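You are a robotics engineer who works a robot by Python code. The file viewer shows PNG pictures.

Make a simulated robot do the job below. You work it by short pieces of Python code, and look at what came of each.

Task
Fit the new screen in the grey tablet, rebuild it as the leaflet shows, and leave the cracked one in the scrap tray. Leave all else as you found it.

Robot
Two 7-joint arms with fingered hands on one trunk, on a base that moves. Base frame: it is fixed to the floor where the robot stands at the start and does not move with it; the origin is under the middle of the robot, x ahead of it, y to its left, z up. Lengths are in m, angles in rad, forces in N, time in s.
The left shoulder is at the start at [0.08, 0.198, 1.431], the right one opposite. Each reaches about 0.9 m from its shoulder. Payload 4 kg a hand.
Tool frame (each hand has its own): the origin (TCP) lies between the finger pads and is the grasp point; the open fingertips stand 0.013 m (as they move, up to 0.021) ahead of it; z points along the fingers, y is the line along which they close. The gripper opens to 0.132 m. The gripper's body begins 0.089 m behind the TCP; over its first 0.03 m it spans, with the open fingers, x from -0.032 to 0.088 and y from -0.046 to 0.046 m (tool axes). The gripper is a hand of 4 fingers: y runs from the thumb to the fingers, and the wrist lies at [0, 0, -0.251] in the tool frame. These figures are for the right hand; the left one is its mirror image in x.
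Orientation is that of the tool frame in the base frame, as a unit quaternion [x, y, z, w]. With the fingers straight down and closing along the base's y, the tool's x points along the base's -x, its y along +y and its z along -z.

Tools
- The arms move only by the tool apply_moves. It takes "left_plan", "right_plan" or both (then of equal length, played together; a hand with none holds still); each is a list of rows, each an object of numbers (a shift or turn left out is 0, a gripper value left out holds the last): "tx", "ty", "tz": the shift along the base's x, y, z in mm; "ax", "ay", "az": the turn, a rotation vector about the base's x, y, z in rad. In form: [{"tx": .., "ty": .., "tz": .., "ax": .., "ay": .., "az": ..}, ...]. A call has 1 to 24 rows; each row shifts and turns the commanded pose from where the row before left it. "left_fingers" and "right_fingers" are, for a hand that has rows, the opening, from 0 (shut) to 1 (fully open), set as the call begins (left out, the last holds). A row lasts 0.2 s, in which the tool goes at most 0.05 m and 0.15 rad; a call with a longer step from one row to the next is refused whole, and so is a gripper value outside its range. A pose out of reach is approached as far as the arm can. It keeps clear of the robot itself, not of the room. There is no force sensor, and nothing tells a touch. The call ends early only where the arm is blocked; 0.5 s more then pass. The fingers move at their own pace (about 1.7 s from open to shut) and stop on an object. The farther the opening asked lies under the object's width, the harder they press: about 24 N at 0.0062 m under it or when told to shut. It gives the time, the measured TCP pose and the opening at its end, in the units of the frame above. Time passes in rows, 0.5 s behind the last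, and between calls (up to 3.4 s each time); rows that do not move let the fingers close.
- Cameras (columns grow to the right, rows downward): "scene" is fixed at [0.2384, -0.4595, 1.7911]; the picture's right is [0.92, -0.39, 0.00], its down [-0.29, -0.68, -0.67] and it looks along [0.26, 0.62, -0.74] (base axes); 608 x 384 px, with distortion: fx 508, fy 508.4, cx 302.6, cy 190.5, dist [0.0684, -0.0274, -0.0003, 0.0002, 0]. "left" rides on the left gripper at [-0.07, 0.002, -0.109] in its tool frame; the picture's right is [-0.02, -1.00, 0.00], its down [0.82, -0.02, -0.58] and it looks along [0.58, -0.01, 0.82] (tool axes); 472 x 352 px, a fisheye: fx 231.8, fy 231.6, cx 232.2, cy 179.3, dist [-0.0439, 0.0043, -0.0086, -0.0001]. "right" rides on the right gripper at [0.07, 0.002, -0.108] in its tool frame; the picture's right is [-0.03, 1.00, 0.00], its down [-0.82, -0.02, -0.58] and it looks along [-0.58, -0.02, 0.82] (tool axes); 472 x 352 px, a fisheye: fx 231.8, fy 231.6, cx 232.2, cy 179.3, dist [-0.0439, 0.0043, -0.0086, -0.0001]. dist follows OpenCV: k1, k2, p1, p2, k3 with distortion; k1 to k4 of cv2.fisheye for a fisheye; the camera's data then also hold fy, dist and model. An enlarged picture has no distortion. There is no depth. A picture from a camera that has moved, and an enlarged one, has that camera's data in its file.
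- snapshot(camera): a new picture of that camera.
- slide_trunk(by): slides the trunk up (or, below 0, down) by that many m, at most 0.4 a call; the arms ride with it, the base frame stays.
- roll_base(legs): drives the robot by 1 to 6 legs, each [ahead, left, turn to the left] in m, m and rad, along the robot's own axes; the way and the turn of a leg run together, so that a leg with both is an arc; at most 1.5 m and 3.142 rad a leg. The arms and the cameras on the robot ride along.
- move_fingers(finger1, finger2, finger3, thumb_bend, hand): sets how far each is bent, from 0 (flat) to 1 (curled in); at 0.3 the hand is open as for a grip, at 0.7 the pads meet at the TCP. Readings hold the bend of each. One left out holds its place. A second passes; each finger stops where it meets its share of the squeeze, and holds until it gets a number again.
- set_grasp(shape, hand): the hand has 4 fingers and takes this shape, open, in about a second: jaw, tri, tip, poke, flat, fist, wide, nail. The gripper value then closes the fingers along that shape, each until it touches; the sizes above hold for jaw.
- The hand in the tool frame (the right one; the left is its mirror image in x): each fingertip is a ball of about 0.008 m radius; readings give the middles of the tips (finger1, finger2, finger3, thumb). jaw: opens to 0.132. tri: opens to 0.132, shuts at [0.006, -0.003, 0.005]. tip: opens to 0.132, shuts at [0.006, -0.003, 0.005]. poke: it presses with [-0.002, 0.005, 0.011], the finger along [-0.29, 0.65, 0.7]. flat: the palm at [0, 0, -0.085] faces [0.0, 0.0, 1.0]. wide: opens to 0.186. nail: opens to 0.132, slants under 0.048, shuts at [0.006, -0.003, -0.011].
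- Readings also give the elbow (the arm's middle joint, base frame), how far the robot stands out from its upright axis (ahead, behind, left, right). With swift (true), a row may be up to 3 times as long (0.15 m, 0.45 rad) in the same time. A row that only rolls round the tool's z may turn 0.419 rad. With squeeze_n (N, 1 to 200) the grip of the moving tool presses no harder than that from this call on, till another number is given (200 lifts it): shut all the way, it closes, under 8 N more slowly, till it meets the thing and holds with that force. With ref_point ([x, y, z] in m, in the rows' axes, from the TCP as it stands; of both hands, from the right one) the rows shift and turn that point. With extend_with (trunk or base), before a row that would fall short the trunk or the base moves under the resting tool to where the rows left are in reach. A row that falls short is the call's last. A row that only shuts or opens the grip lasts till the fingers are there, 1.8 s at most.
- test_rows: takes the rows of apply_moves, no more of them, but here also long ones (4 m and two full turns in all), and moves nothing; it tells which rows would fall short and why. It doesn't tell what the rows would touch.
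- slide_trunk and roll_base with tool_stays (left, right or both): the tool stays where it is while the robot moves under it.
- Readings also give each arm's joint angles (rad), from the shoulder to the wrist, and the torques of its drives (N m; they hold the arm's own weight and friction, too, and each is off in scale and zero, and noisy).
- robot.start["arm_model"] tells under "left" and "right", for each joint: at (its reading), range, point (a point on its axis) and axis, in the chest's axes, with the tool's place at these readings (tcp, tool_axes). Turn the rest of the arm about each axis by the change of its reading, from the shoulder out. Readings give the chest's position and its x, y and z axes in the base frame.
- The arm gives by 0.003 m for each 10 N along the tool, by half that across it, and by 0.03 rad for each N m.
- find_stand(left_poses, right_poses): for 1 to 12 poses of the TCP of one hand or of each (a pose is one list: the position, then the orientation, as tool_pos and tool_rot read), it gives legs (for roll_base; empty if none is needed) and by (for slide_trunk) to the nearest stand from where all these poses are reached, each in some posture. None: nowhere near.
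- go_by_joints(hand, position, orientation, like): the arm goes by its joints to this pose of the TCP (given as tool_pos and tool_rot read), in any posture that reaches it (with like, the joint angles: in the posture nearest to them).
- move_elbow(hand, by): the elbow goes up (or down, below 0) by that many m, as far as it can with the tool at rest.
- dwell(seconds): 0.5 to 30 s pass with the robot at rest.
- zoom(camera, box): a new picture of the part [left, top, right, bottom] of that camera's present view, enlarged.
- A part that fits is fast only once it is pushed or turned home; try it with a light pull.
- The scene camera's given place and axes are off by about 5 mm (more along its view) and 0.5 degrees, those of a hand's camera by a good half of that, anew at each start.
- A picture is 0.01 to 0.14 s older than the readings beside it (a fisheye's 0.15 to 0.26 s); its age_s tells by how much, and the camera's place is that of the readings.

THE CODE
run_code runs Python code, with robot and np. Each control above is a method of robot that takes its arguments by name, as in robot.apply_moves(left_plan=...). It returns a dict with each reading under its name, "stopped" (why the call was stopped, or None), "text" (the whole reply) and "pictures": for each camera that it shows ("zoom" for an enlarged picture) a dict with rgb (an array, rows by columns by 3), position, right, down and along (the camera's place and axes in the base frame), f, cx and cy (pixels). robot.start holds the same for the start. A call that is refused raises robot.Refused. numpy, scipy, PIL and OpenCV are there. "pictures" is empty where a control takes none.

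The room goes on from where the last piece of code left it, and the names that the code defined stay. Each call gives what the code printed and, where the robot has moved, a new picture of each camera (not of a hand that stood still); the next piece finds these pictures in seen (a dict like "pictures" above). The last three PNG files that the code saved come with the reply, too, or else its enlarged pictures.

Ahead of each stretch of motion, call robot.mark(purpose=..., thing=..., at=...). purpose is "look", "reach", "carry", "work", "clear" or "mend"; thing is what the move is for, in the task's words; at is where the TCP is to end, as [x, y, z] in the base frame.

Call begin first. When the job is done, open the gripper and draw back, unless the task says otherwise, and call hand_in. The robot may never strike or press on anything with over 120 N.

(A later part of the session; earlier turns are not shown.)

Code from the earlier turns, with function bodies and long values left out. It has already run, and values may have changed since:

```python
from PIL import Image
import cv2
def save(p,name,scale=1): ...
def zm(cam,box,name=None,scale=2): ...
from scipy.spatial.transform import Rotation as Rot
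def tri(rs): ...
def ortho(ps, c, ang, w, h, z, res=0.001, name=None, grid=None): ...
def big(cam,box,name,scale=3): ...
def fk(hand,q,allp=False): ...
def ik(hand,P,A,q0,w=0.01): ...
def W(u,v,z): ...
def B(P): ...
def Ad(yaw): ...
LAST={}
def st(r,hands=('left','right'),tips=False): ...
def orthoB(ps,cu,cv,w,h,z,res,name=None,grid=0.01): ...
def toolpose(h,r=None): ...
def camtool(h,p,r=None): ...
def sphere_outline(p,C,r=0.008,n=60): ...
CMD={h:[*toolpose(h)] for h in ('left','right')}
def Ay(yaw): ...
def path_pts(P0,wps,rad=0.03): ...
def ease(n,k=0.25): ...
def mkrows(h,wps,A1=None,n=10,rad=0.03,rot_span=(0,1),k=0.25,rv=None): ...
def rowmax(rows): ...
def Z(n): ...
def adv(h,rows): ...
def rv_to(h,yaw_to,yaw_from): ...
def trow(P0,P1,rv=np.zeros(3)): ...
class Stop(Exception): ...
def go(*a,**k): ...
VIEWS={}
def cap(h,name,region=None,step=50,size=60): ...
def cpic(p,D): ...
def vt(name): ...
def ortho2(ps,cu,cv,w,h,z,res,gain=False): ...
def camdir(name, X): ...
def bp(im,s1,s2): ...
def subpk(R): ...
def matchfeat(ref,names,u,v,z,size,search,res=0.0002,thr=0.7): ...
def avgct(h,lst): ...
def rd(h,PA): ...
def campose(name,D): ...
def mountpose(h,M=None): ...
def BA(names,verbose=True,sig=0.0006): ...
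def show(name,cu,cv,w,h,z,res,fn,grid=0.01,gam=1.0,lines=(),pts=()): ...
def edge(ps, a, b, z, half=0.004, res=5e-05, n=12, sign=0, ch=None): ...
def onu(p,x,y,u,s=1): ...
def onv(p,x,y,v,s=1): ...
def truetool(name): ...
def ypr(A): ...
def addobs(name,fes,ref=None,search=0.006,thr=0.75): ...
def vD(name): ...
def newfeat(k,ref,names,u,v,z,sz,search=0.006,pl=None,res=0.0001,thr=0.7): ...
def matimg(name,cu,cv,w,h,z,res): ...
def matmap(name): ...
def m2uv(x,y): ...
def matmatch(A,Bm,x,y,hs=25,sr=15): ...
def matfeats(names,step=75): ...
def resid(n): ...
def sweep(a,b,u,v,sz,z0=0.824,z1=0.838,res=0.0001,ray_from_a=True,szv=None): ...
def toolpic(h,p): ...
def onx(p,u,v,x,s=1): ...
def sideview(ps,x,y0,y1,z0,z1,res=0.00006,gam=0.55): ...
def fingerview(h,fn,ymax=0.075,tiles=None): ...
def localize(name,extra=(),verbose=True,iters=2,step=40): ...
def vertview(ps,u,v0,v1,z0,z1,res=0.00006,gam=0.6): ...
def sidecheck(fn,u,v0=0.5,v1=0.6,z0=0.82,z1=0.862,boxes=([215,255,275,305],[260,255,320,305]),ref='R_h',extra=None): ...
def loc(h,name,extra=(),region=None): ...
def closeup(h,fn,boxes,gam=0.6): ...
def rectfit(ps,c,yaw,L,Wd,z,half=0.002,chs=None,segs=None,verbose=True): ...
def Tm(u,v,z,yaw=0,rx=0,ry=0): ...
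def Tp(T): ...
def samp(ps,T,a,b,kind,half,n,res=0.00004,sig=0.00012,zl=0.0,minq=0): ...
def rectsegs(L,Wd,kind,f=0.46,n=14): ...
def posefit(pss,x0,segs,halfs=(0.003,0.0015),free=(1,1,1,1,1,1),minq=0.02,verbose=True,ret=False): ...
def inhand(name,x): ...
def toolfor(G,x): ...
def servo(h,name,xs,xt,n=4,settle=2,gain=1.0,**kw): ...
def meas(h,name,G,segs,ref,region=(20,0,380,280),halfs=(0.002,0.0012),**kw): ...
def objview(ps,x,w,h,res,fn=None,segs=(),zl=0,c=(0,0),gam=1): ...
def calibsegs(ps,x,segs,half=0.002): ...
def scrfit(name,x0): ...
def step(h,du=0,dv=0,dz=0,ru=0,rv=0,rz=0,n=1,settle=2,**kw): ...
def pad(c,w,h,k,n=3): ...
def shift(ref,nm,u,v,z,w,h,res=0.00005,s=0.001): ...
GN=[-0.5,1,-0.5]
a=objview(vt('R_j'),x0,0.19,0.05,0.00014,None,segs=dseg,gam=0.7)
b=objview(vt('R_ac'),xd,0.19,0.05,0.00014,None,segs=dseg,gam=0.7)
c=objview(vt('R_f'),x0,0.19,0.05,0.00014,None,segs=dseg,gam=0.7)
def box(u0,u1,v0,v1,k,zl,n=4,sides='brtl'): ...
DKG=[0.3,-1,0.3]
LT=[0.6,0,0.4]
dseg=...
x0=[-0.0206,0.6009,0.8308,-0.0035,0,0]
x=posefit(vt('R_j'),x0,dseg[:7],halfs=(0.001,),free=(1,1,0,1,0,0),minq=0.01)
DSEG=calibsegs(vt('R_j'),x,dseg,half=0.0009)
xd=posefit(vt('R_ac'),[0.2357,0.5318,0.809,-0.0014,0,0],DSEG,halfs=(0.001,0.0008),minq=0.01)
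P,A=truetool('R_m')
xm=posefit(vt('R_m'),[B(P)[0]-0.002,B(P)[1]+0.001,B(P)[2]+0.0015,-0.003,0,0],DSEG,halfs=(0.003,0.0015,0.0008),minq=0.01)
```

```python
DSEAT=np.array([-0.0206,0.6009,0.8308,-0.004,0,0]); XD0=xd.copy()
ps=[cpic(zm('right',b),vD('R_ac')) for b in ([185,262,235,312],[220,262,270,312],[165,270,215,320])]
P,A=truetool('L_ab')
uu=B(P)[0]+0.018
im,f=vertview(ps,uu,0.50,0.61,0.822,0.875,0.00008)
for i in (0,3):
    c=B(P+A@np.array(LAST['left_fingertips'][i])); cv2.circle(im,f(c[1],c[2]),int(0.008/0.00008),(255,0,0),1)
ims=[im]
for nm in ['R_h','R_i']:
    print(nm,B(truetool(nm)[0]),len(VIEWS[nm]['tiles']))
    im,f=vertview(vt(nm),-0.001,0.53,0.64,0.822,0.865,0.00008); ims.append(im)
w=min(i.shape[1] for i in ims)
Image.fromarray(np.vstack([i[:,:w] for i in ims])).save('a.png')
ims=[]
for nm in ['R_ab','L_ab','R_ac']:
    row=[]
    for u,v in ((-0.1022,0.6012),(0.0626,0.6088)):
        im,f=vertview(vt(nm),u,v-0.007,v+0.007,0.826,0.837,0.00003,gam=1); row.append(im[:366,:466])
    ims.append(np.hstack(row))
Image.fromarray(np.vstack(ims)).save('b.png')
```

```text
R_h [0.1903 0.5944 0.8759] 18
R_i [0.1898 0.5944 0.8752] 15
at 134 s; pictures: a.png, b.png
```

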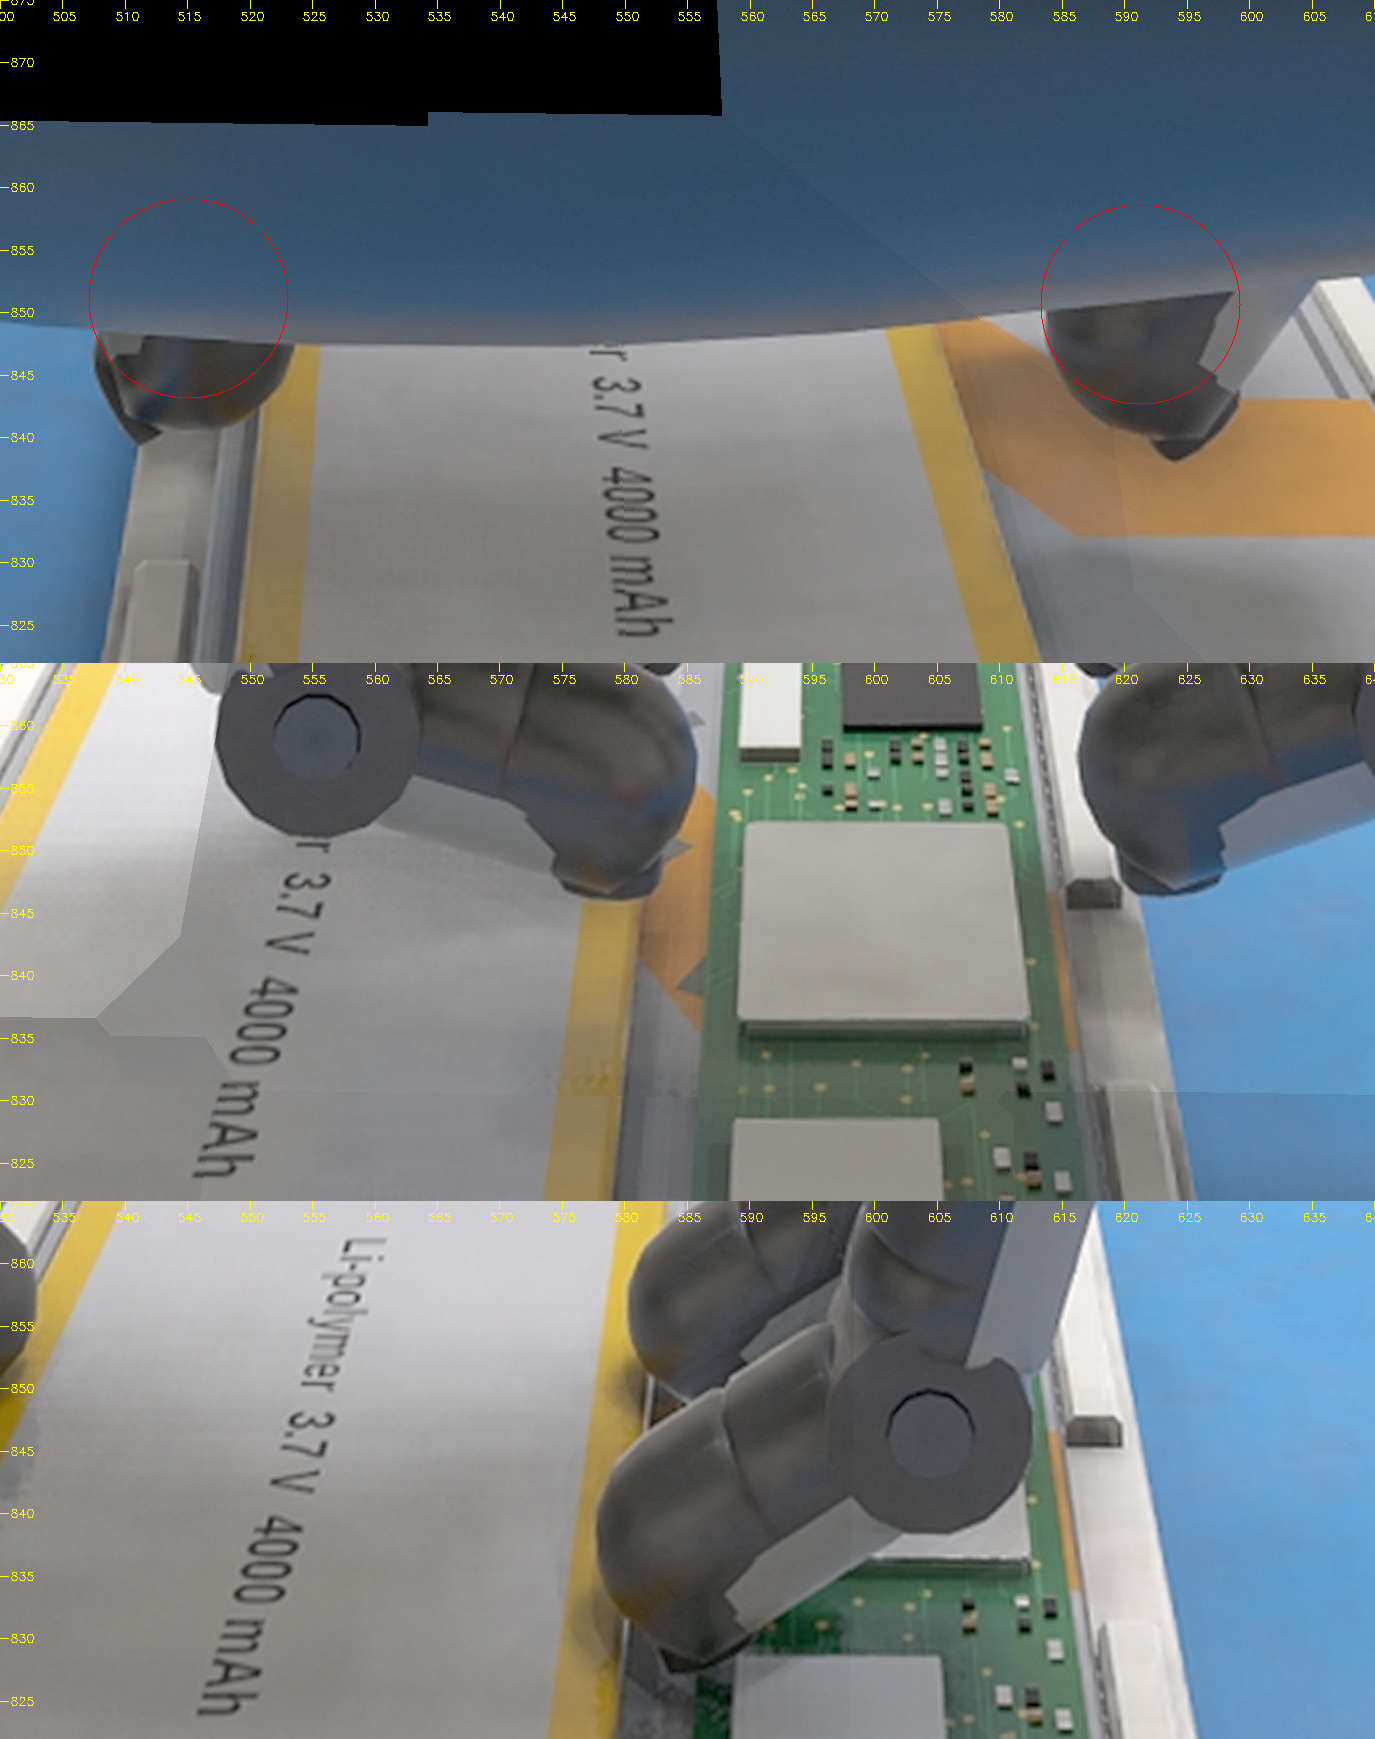

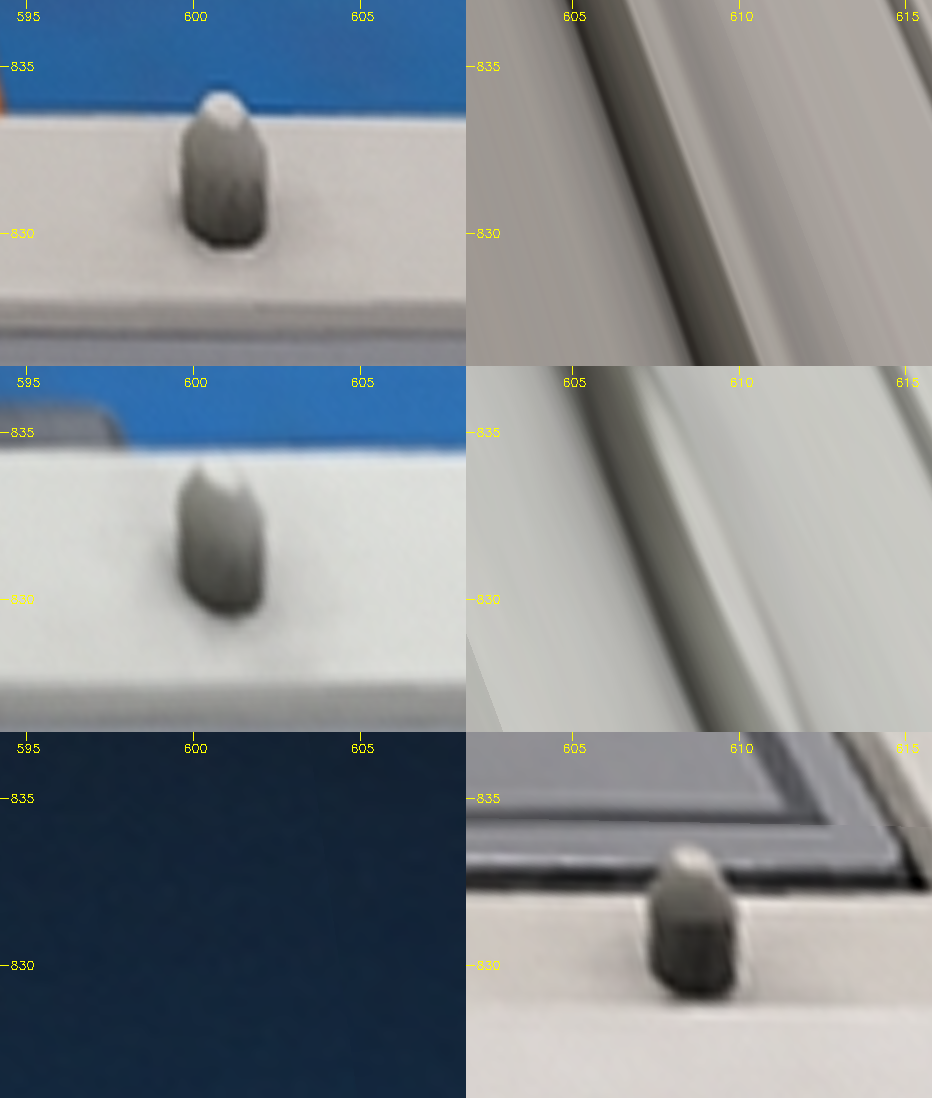

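```python
robot.mark(purpose='reach',thing='main board',at=[float(x) for x in W(0.238,0.532,0.8213)])
r=robot.set_grasp(shape='jaw',hand='right'); st(r,('right',),True)
p0=B(CMD['left'][0])
rl=mkrows('left',[W(p0[0],p0[1],0.888),W(-0.2537,0.70,0.888),W(-0.2537,0.738,0.868)],Ay(0),n=12,rad=0.025)+Z(1)
rr=mkrows('right',[W(0.238,0.5322,0.845),W(0.238,0.5322,0.8210)],Ay(np.pi-0.0016),n=11,rad=0.02,rot_span=(0,0.7))+Z(2)
print(rowmax(rl),rowmax(rr)); print(robot.test_rows(left_plan=rl,right_plan=rr)['text'][:200])
r=go(left=rl,right=rr,left_fingers=1.0,right_fingers=0.027/0.132,tips=True)
P,A=loc('right','R_ad',region=(85,0,380,280))
xd=posefit(vt('R_ad'),XD0,DSEG,halfs=(0.0015,0.0008),minq=0.01)
GD=inhand('R_ad',xd);print('in hand',GD[0]*1000,'yaw diff',xd[3]-(ypr(A)[0]-np.pi))
fingerview('right','a.png',ymax=0.05)
```

```text
t 135.3 stopped None
right uvz [0.2239 0.5334 0.8702] yaw -3.1453 zaxis [-0.015  -0.0025 -0.9999] w 0.1303 q [ 0.11 -0.72  1.1   1.48  0.9  -2.36 -2.36]
   tips [[0.0175, 0.0716, 0.0062], [-0.0183, 0.0742, 0.0052], [-0.0184, -0.0745, 0.0046], [0.018, -0.0744, 0.0059]] tq [-0.04, 3.13, 15.36, 8.44, -0.02, -0.01, 0.01]
(np.float64(35.411603910634796), np.float64(0.00039453846196199903)) (np.float64(5.850125112482285), np.float64(0.002166219469991837))
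every row is in reach
left fingertips at the last pose, as now bent (base frame): [[0.607, 0.541, 0.863], [0.591, 0.573, 0.863], [0.524, 0.542, 0.863], [0.538, 0.509, 0.863]]
right fingertips at the l
t 138.4 stopped None
left uvz [-0.253   0.7397  0.8695] yaw 0.0007 zaxis [-0.0017 -0.0011 -1.    ] w 0.1308 q [ 0.1   0.2   0.74  0.8   0.75 -2.16  0.64]
   tips [[-0.0185, 0.0741, 0.006], [0.0182, 0.0744, 0.0067], [0.0179, -0.074, 0.0051], [-0.0178, -0.0738, 0.0048]] tq [0.55, 14.76, 11.76, 6.53, 0.05, -0.29, 0.09]
right uvz [0.2381 0.5313 0.822 ] yaw -3.1453 zaxis [ 0.  0. -1.] w 0.0279 q [ 0.15 -0.66  0.93  1.47  0.75 -2.17 -2.52]
   tips [[0.0181, 0.0213, 0.0049], [-0.0184, 0.0233, 0.0053], [-0.018, -0.0218, 0.0056], [0.0185, -0.0209, 0.0051]] tq [-0.39, 3.06, 13.88, 8.3, -0.15, 0.01, 0.01]
   cmd [-0.2537  0.738   0.868 ] meas-cmd mm [0.7 1.7 1.5] rot [-0.0011  0.0017  0.0007]
   cmd [0.238  0.5322 0.821 ] meas-cmd mm [ 0.1 -0.9  1. ] rot [ 0.     -0.     -0.0021]
R_ad n 48 48 res med/max 0.09 0.39 corr [ 0.3 -0.2  0.5 -1.   0.6  0.8] 
   tool [0.2384 0.5313 0.8222] [3.1368 0.0039 0.0004]
   true-cmd mm [ 0.43 -0.94  1.19] rot [ 0.0004 -0.0039 -0.0032]
pose [ 0.2358  0.5325  0.8097  0.0034  0.0355 -0.002 ] inl 25 37 rms mm 0.07
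in hand [-2.6894 -1.1852 12.5057] yaw diff 0.00823745215494097
at 138 s; pictures: scene, right, left, a.png
```

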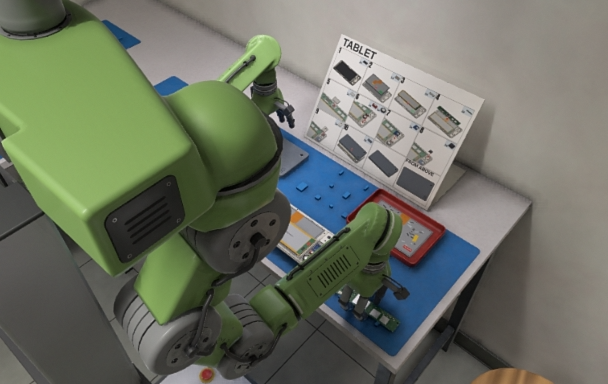

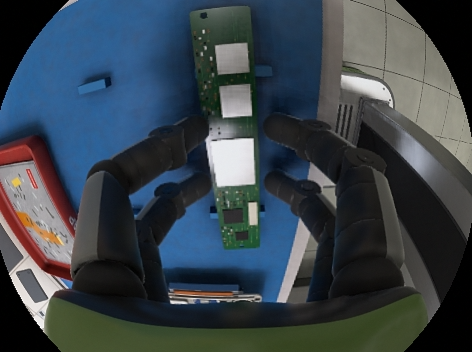

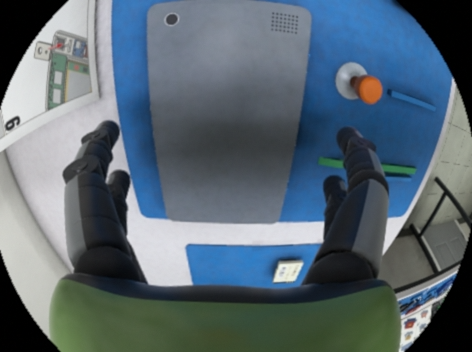

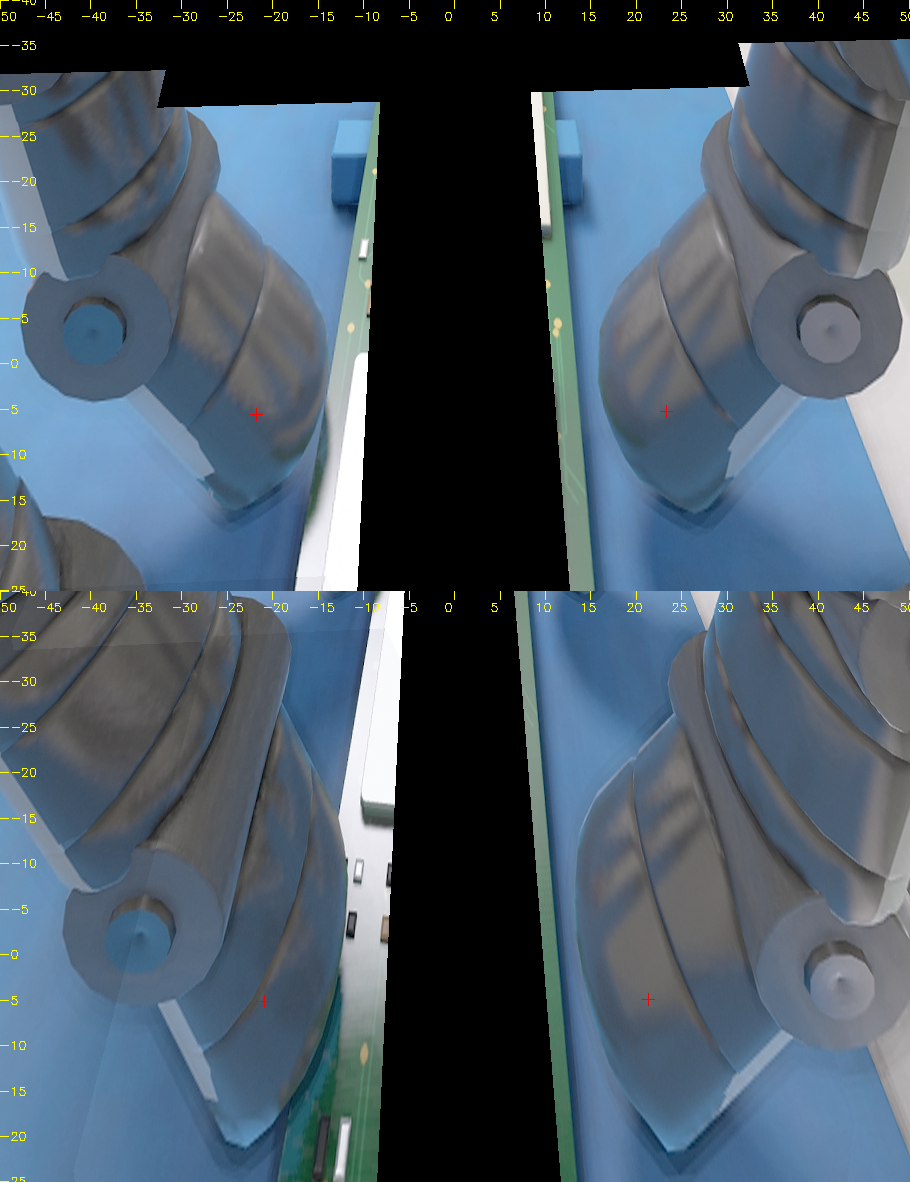

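```python
a=show('R_ad',0.236,0.532,0.2,0.07,0.8091,0.00015,None,gam=0.7);b=show('R_ac',0.236,0.532,0.2,0.07,0.8091,0.00015,None,gam=0.7)
Image.fromarray(np.vstack([a,b])).save('a.png')
```

```text
at 138 s; pictures: a.png
```

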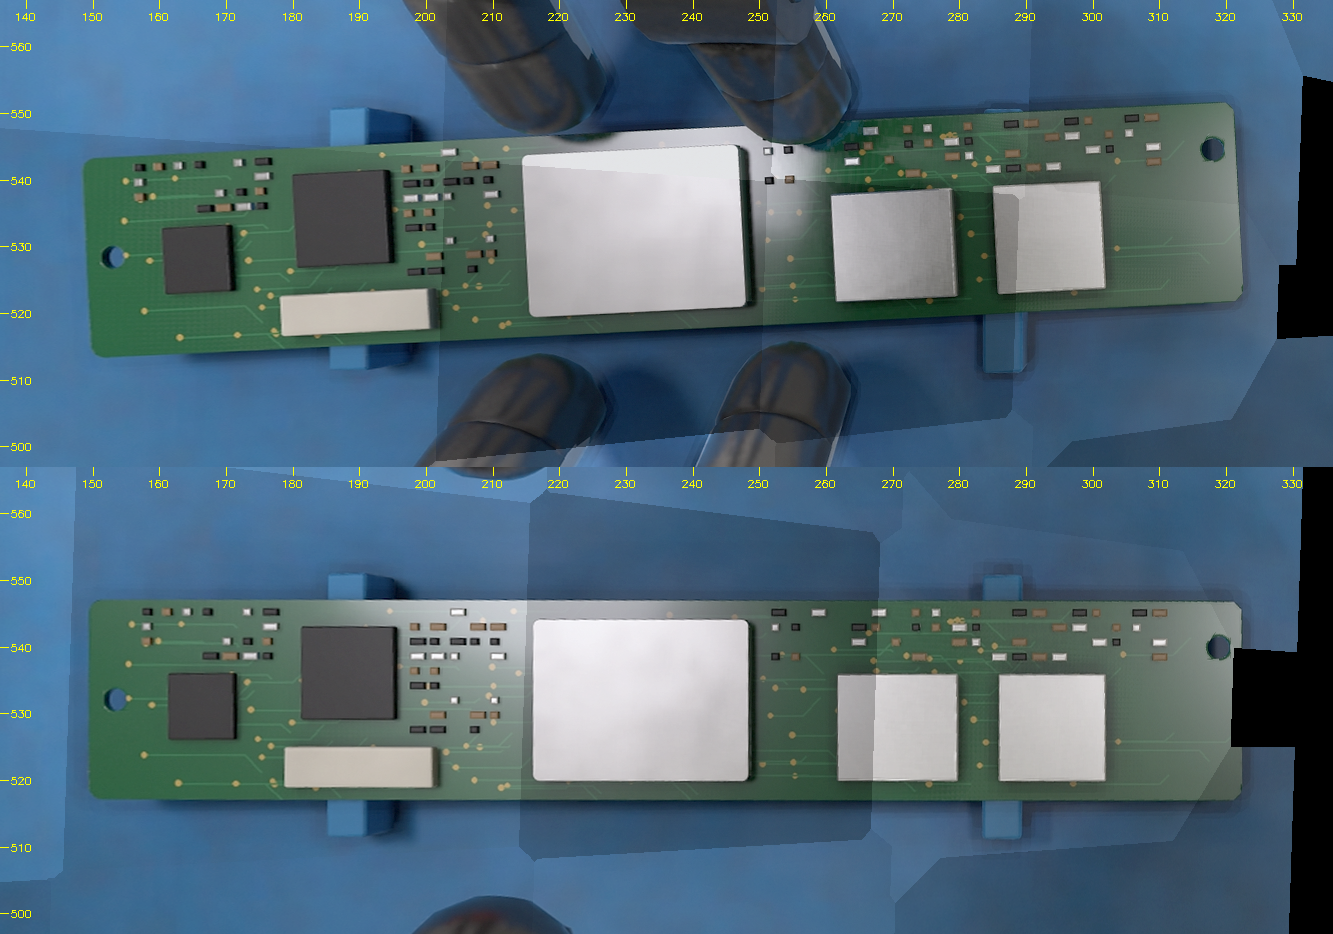

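```python
xd=posefit(vt('R_ad'),[0.2357,0.5326,0.8091,0.049,0,0],DSEG,halfs=(0.0015,0.0008),minq=0.01); XD1=xd.copy()
P,A=truetool('R_ad')
Pt=W(xd[0]+0.0025,xd[1]+0.0001,0.8212)
d=B(Pt-P)*1000; dy=xd[3]-(ypr(A)[0]-np.pi); print(d,dy)
r=step('right',du=d[0],dv=d[1],dz=d[2],rz=dy,n=2,settle=2,tips=True)
P,A=loc('right','R_ae',region=(85,0,380,280))
xd=posefit(vt('R_ae'),XD1,DSEG,halfs=(0.0015,0.0008),minq=0.01)
GD=inhand('R_ae',xd);print('in hand',GD[0]*1000,'yaw diff',xd[3]-((ypr(A)[0])%(2*np.pi)-np.pi))
fingerview('right','a.png',ymax=0.05)
```

```text
pose [0.2355 0.5325 0.8092 0.0491 0.0026 0.0001] inl 82 85 rms mm 0.049
[-0.415   1.3343 -0.9859] 0.053920304229975125
t 139.7 stopped None
right uvz [0.2379 0.5308 0.8191] yaw -3.0887 zaxis [ 0.0039 -0.0022 -1.    ] w 0.0285 q [ 0.15 -0.65  0.92  1.47  0.75 -2.16 -2.58]
   tips [[0.0181, 0.0213, 0.0049], [-0.0182, 0.0222, 0.0046], [-0.0182, -0.0216, 0.005], [0.0178, -0.0218, 0.0047]] tq [0.22, 3.2, 14.04, 8.06, -0.11, 0.05, -0.03]
   cmd [0.2376 0.5335 0.82  ] meas-cmd mm [ 0.3 -2.7 -0.9] rot [-0.0022 -0.0039  0.0006]
R_ae n 49 49 res med/max 0.09 0.42 corr [ 2.4 -1.7 -0.7 -1.2  1.4  0.4] 
   tool [0.2383 0.532  0.8203] [-3.0886  0.0067 -0.0014]
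   true-cmd mm [ 0.72 -1.56  0.3 ] rot [-0.0014 -0.0067  0.0006]
pose [ 0.2355  0.5324  0.8093  0.0487  0.0003 -0.0006] inl 79 85 rms mm 0.036
in hand [-2.8823 -0.5625 11.0005] yaw diff -0.004292567954831926
at 140 s; pictures: scene, right, a.png
```

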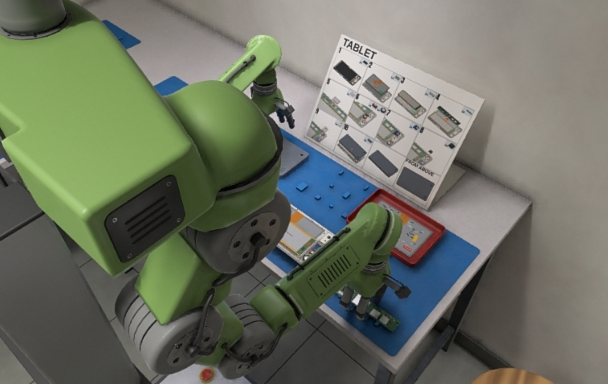

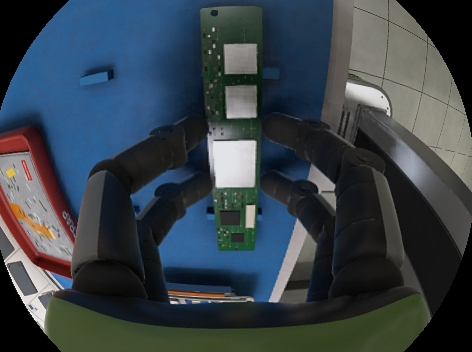

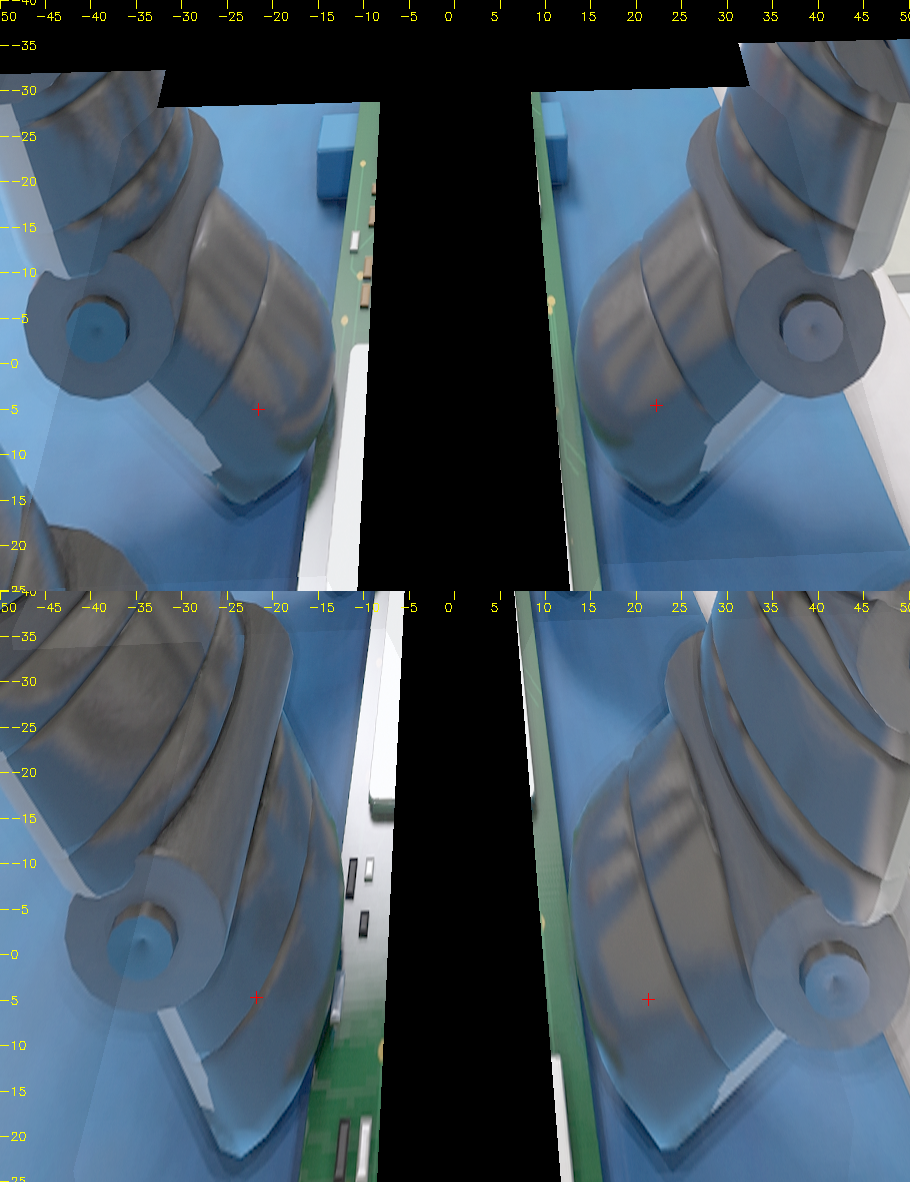

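```python
r=step('right',dz=1.8,n=1,settle=0)
z=B(toolpose('right')[0])[2]
if 0.8199<z<0.8226:
    r=go(right=Z(4),right_fingers=0.0,squeeze_n=16,tips=True)
P,A=loc('right','R_af',region=(85,0,380,280))
xd=posefit(vt('R_af'),XD1,DSEG,halfs=(0.002,0.0012,0.0008),minq=0.01)
GD=inhand('R_af',xd);print('in hand',GD[0]*1000,'yaw diff',xd[3]-((ypr(A)[0])%(2*np.pi)-np.pi))
fingerview('right','a.png',ymax=0.05,tiles=[zm('right',[x,y,x+60,y+60]) for x in (110,160,205,250,300) for y in (100,150)])
```

```text
t 140.0 stopped None
right uvz [0.237  0.5312 0.8213] yaw -3.0887 zaxis [ 0.0056 -0.0011 -1.    ] w 0.0287 q [ 0.14 -0.65  0.93  1.47  0.75 -2.17 -2.58]
   cmd [0.2376 0.5335 0.8218] meas-cmd mm [-0.6 -2.4 -0.5] rot [-0.0011 -0.0056  0.0006]
t 141.7 stopped None
right uvz [0.2376 0.5326 0.8241] yaw -3.0887 zaxis [ 0.  0. -1.] w 0.0173 q [ 0.15 -0.65  0.93  1.47  0.76 -2.17 -2.57]
   tips [[0.0179, 0.0137, 0.0033], [-0.0181, 0.0138, 0.0044], [-0.0185, -0.0166, 0.0039], [0.0183, -0.0141, 0.0043]] tq [0.05, 2.36, 13.02, 7.32, -0.15, 0.06, 0.01]
   cmd [0.2376 0.5335 0.8218] meas-cmd mm [-0.  -1.   2.3] rot [ 0.     -0.      0.0006]
R_af n 50 50 res med/max 0.09 0.63 corr [ 1.4 -0.7 -0.1  0.2  2.1  0.5] 
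   tool [0.2375 0.532  0.8229] [-3.089   0.0047 -0.0003]
   true-cmd mm [-0.09 -1.52  1.05] rot [-0.0003 -0.0047  0.0002]
pose [ 0.2354  0.5332  0.8092  0.0553  0.0009 -0.0004] inl 82 85 rms mm 0.042
in hand [-2.1481 -1.2666 13.6215] yaw diff 0.002748082262767404
at 142 s; pictures: scene, right, a.png
```

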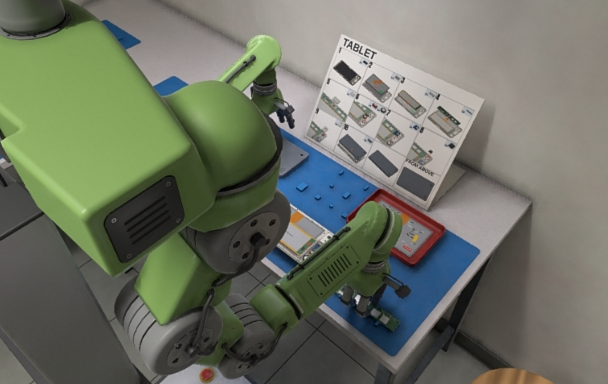

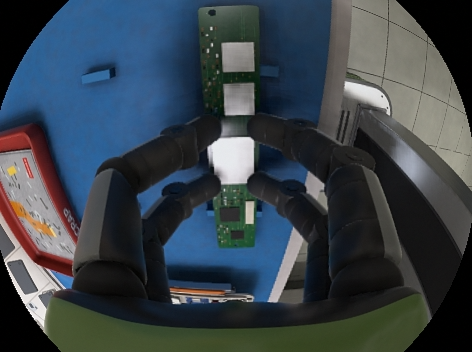

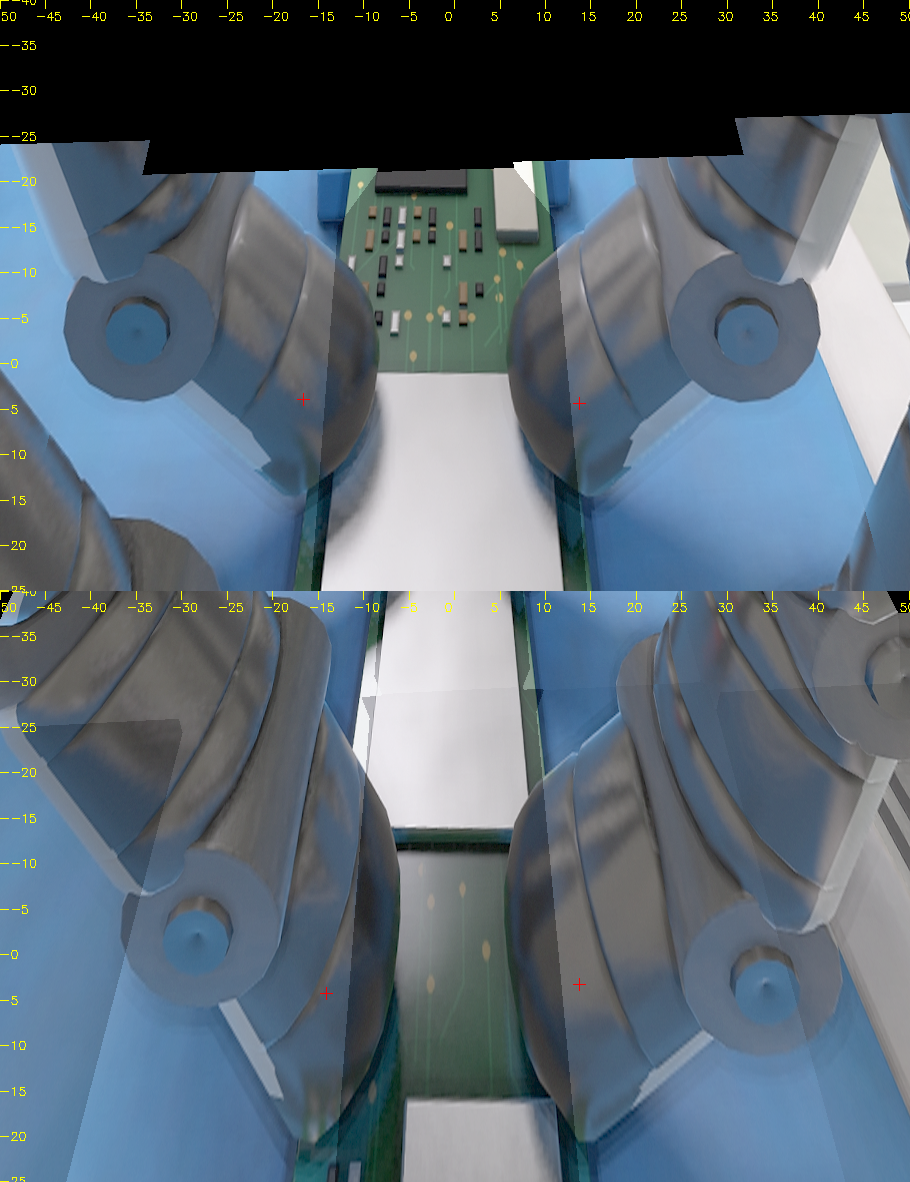

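```python
robot.mark(purpose='carry',thing='main board',at=[float(x) for x in W(-0.0185,0.5996,0.846)])
G0=GD
r=go(right=[dict(tz=2.2),dict(tz=2.2)]+Z(3),tips=True)
P,A=loc('right','R_ag',region=(85,0,380,280))
x0=Tp((P+A@GD[0],A@GD[1]))
xd=posefit(vt('R_ag'),x0,DSEG,halfs=(0.002,0.0012,0.0008),minq=0.01)
GD=inhand('R_ag',xd);print('in hand',GD[0]*1000,G0[0]*1000,Rot.from_matrix(GD[1]@G0[1].T).as_rotvec())
fingerview('right','a.png',ymax=0.05,tiles=[zm('right',[x,y,x+60,y+60]) for x in (110,160,205,250,300) for y in (100,150)])
```

```text
t 143.2 stopped None
right uvz [0.2377 0.533  0.8259] yaw -3.0887 zaxis [ 0.0056 -0.0011 -1.    ] w 0.002 q [ 0.15 -0.65  0.94  1.47  0.76 -2.18 -2.57]
   tips [[0.0179, 0.0059, 0.0047], [-0.0179, 0.0065, 0.0045], [-0.018, -0.0079, 0.005], [0.0182, -0.0104, 0.0053]] tq [-0.13, 3.3, 14.28, 8.64, 0.0, 0.04, 0.01]
   cmd [0.2376 0.5335 0.8262] meas-cmd mm [ 0.1 -0.6 -0.3] rot [-0.0011 -0.0056  0.0006]
R_ag n 47 47 res med/max 0.09 0.45 corr [ 1.9 -0.2  0.1  0.3  1.1  1. ] 
   tool [0.239  0.5327 0.8259] [-3.0895  0.0068 -0.0009]
   true-cmd mm [ 1.43 -0.87 -0.35] rot [-0.0009 -0.0068 -0.0002]
pose [ 0.2367  0.534   0.8113  0.0524 -0.0876  0.0301] inl 13 28 rms mm 0.074
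in hand [-2.3743 -1.4771 14.5604] [-2.1481 -1.2666 13.6215] [-0.0879 -0.0324  0.0006]
at 143 s; pictures: scene, right, a.png
```

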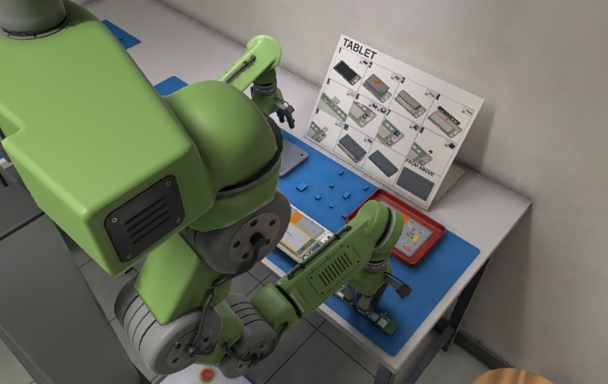

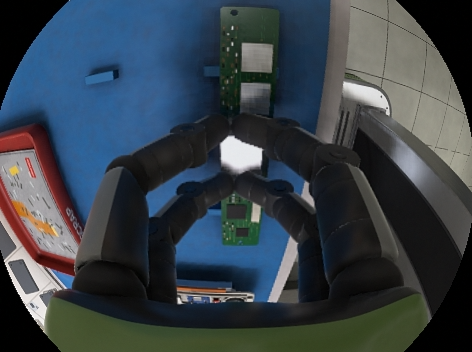

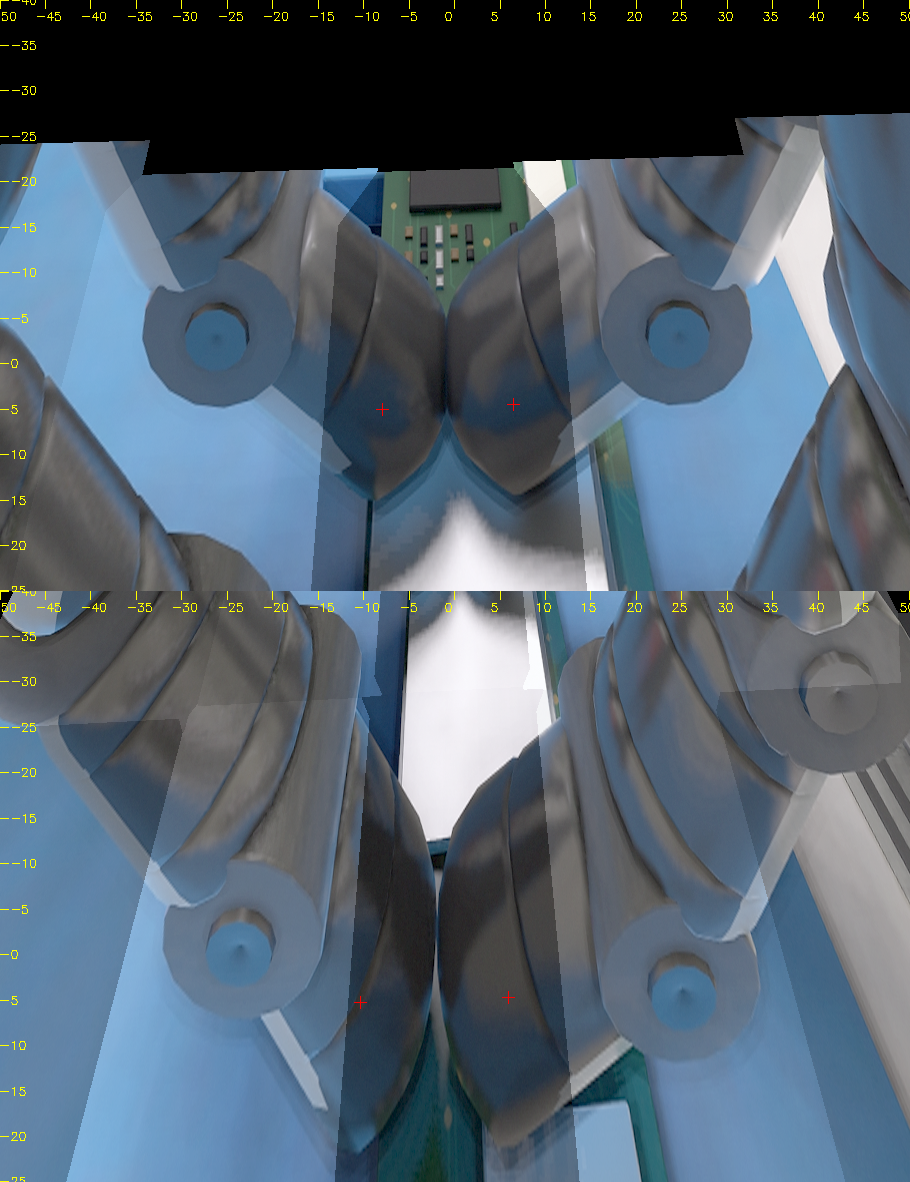

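```python
a=show('R_ag',0.236,0.53,0.2,0.07,0.8091,0.00015,'a.png',gam=0.7)
p=zm('scene',[310,260,410,345]); save(p,'b.png',1.5)
```

```text
at 143 s; pictures: a.png, b.png
```

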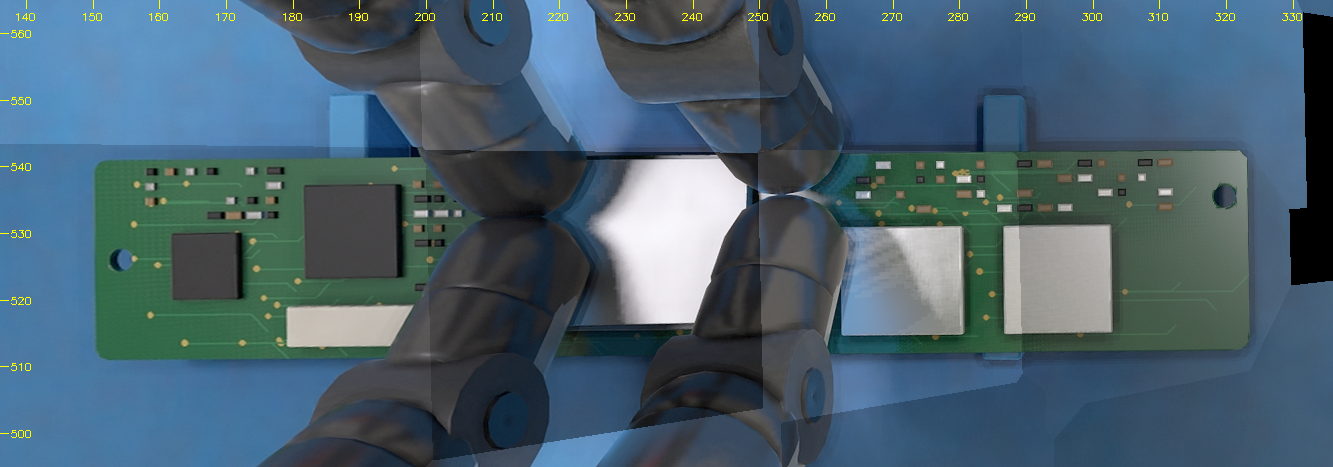

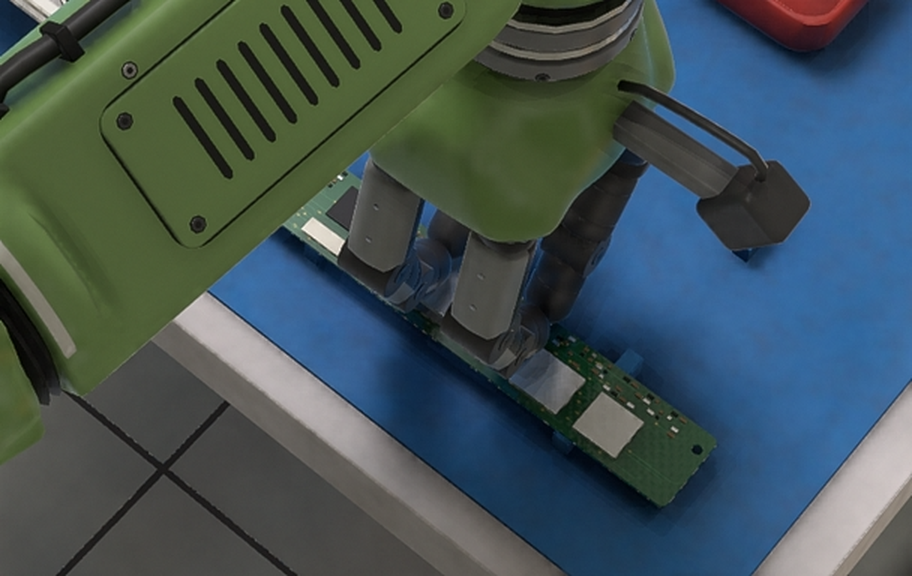

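```python
xd=posefit(vt('R_ag'),[0.2366,0.5268,0.8091,0.009,0,0],DSEG,halfs=(0.0015,0.0008),minq=0.01); XD2=xd.copy()
ims=[]
for nm,x in [('R_ac',XD0),('R_ad',XD1),('R_af',[0.2354,0.5332,0.8092,0.0553,0,0]),('R_ag',XD2)]:
    ims.append(objview(vt(nm),x,0.056,0.04,0.00008,None,zl=0.0021,c=(-0.003,0),gam=0.7))
Image.fromarray(np.vstack([np.hstack(ims[:2]),np.hstack(ims[2:])])).save('a.png')
closeup('right','b.png',[[210,120,245,155],[240,120,275,155],[210,150,245,185],[240,150,275,185]],gam=0.55)
```

```text
pose [ 0.2368  0.5268  0.8093  0.0086  0.0005 -0.0014] inl 79 85 rms mm 0.034
at 143 s; pictures: a.png, b.png
```

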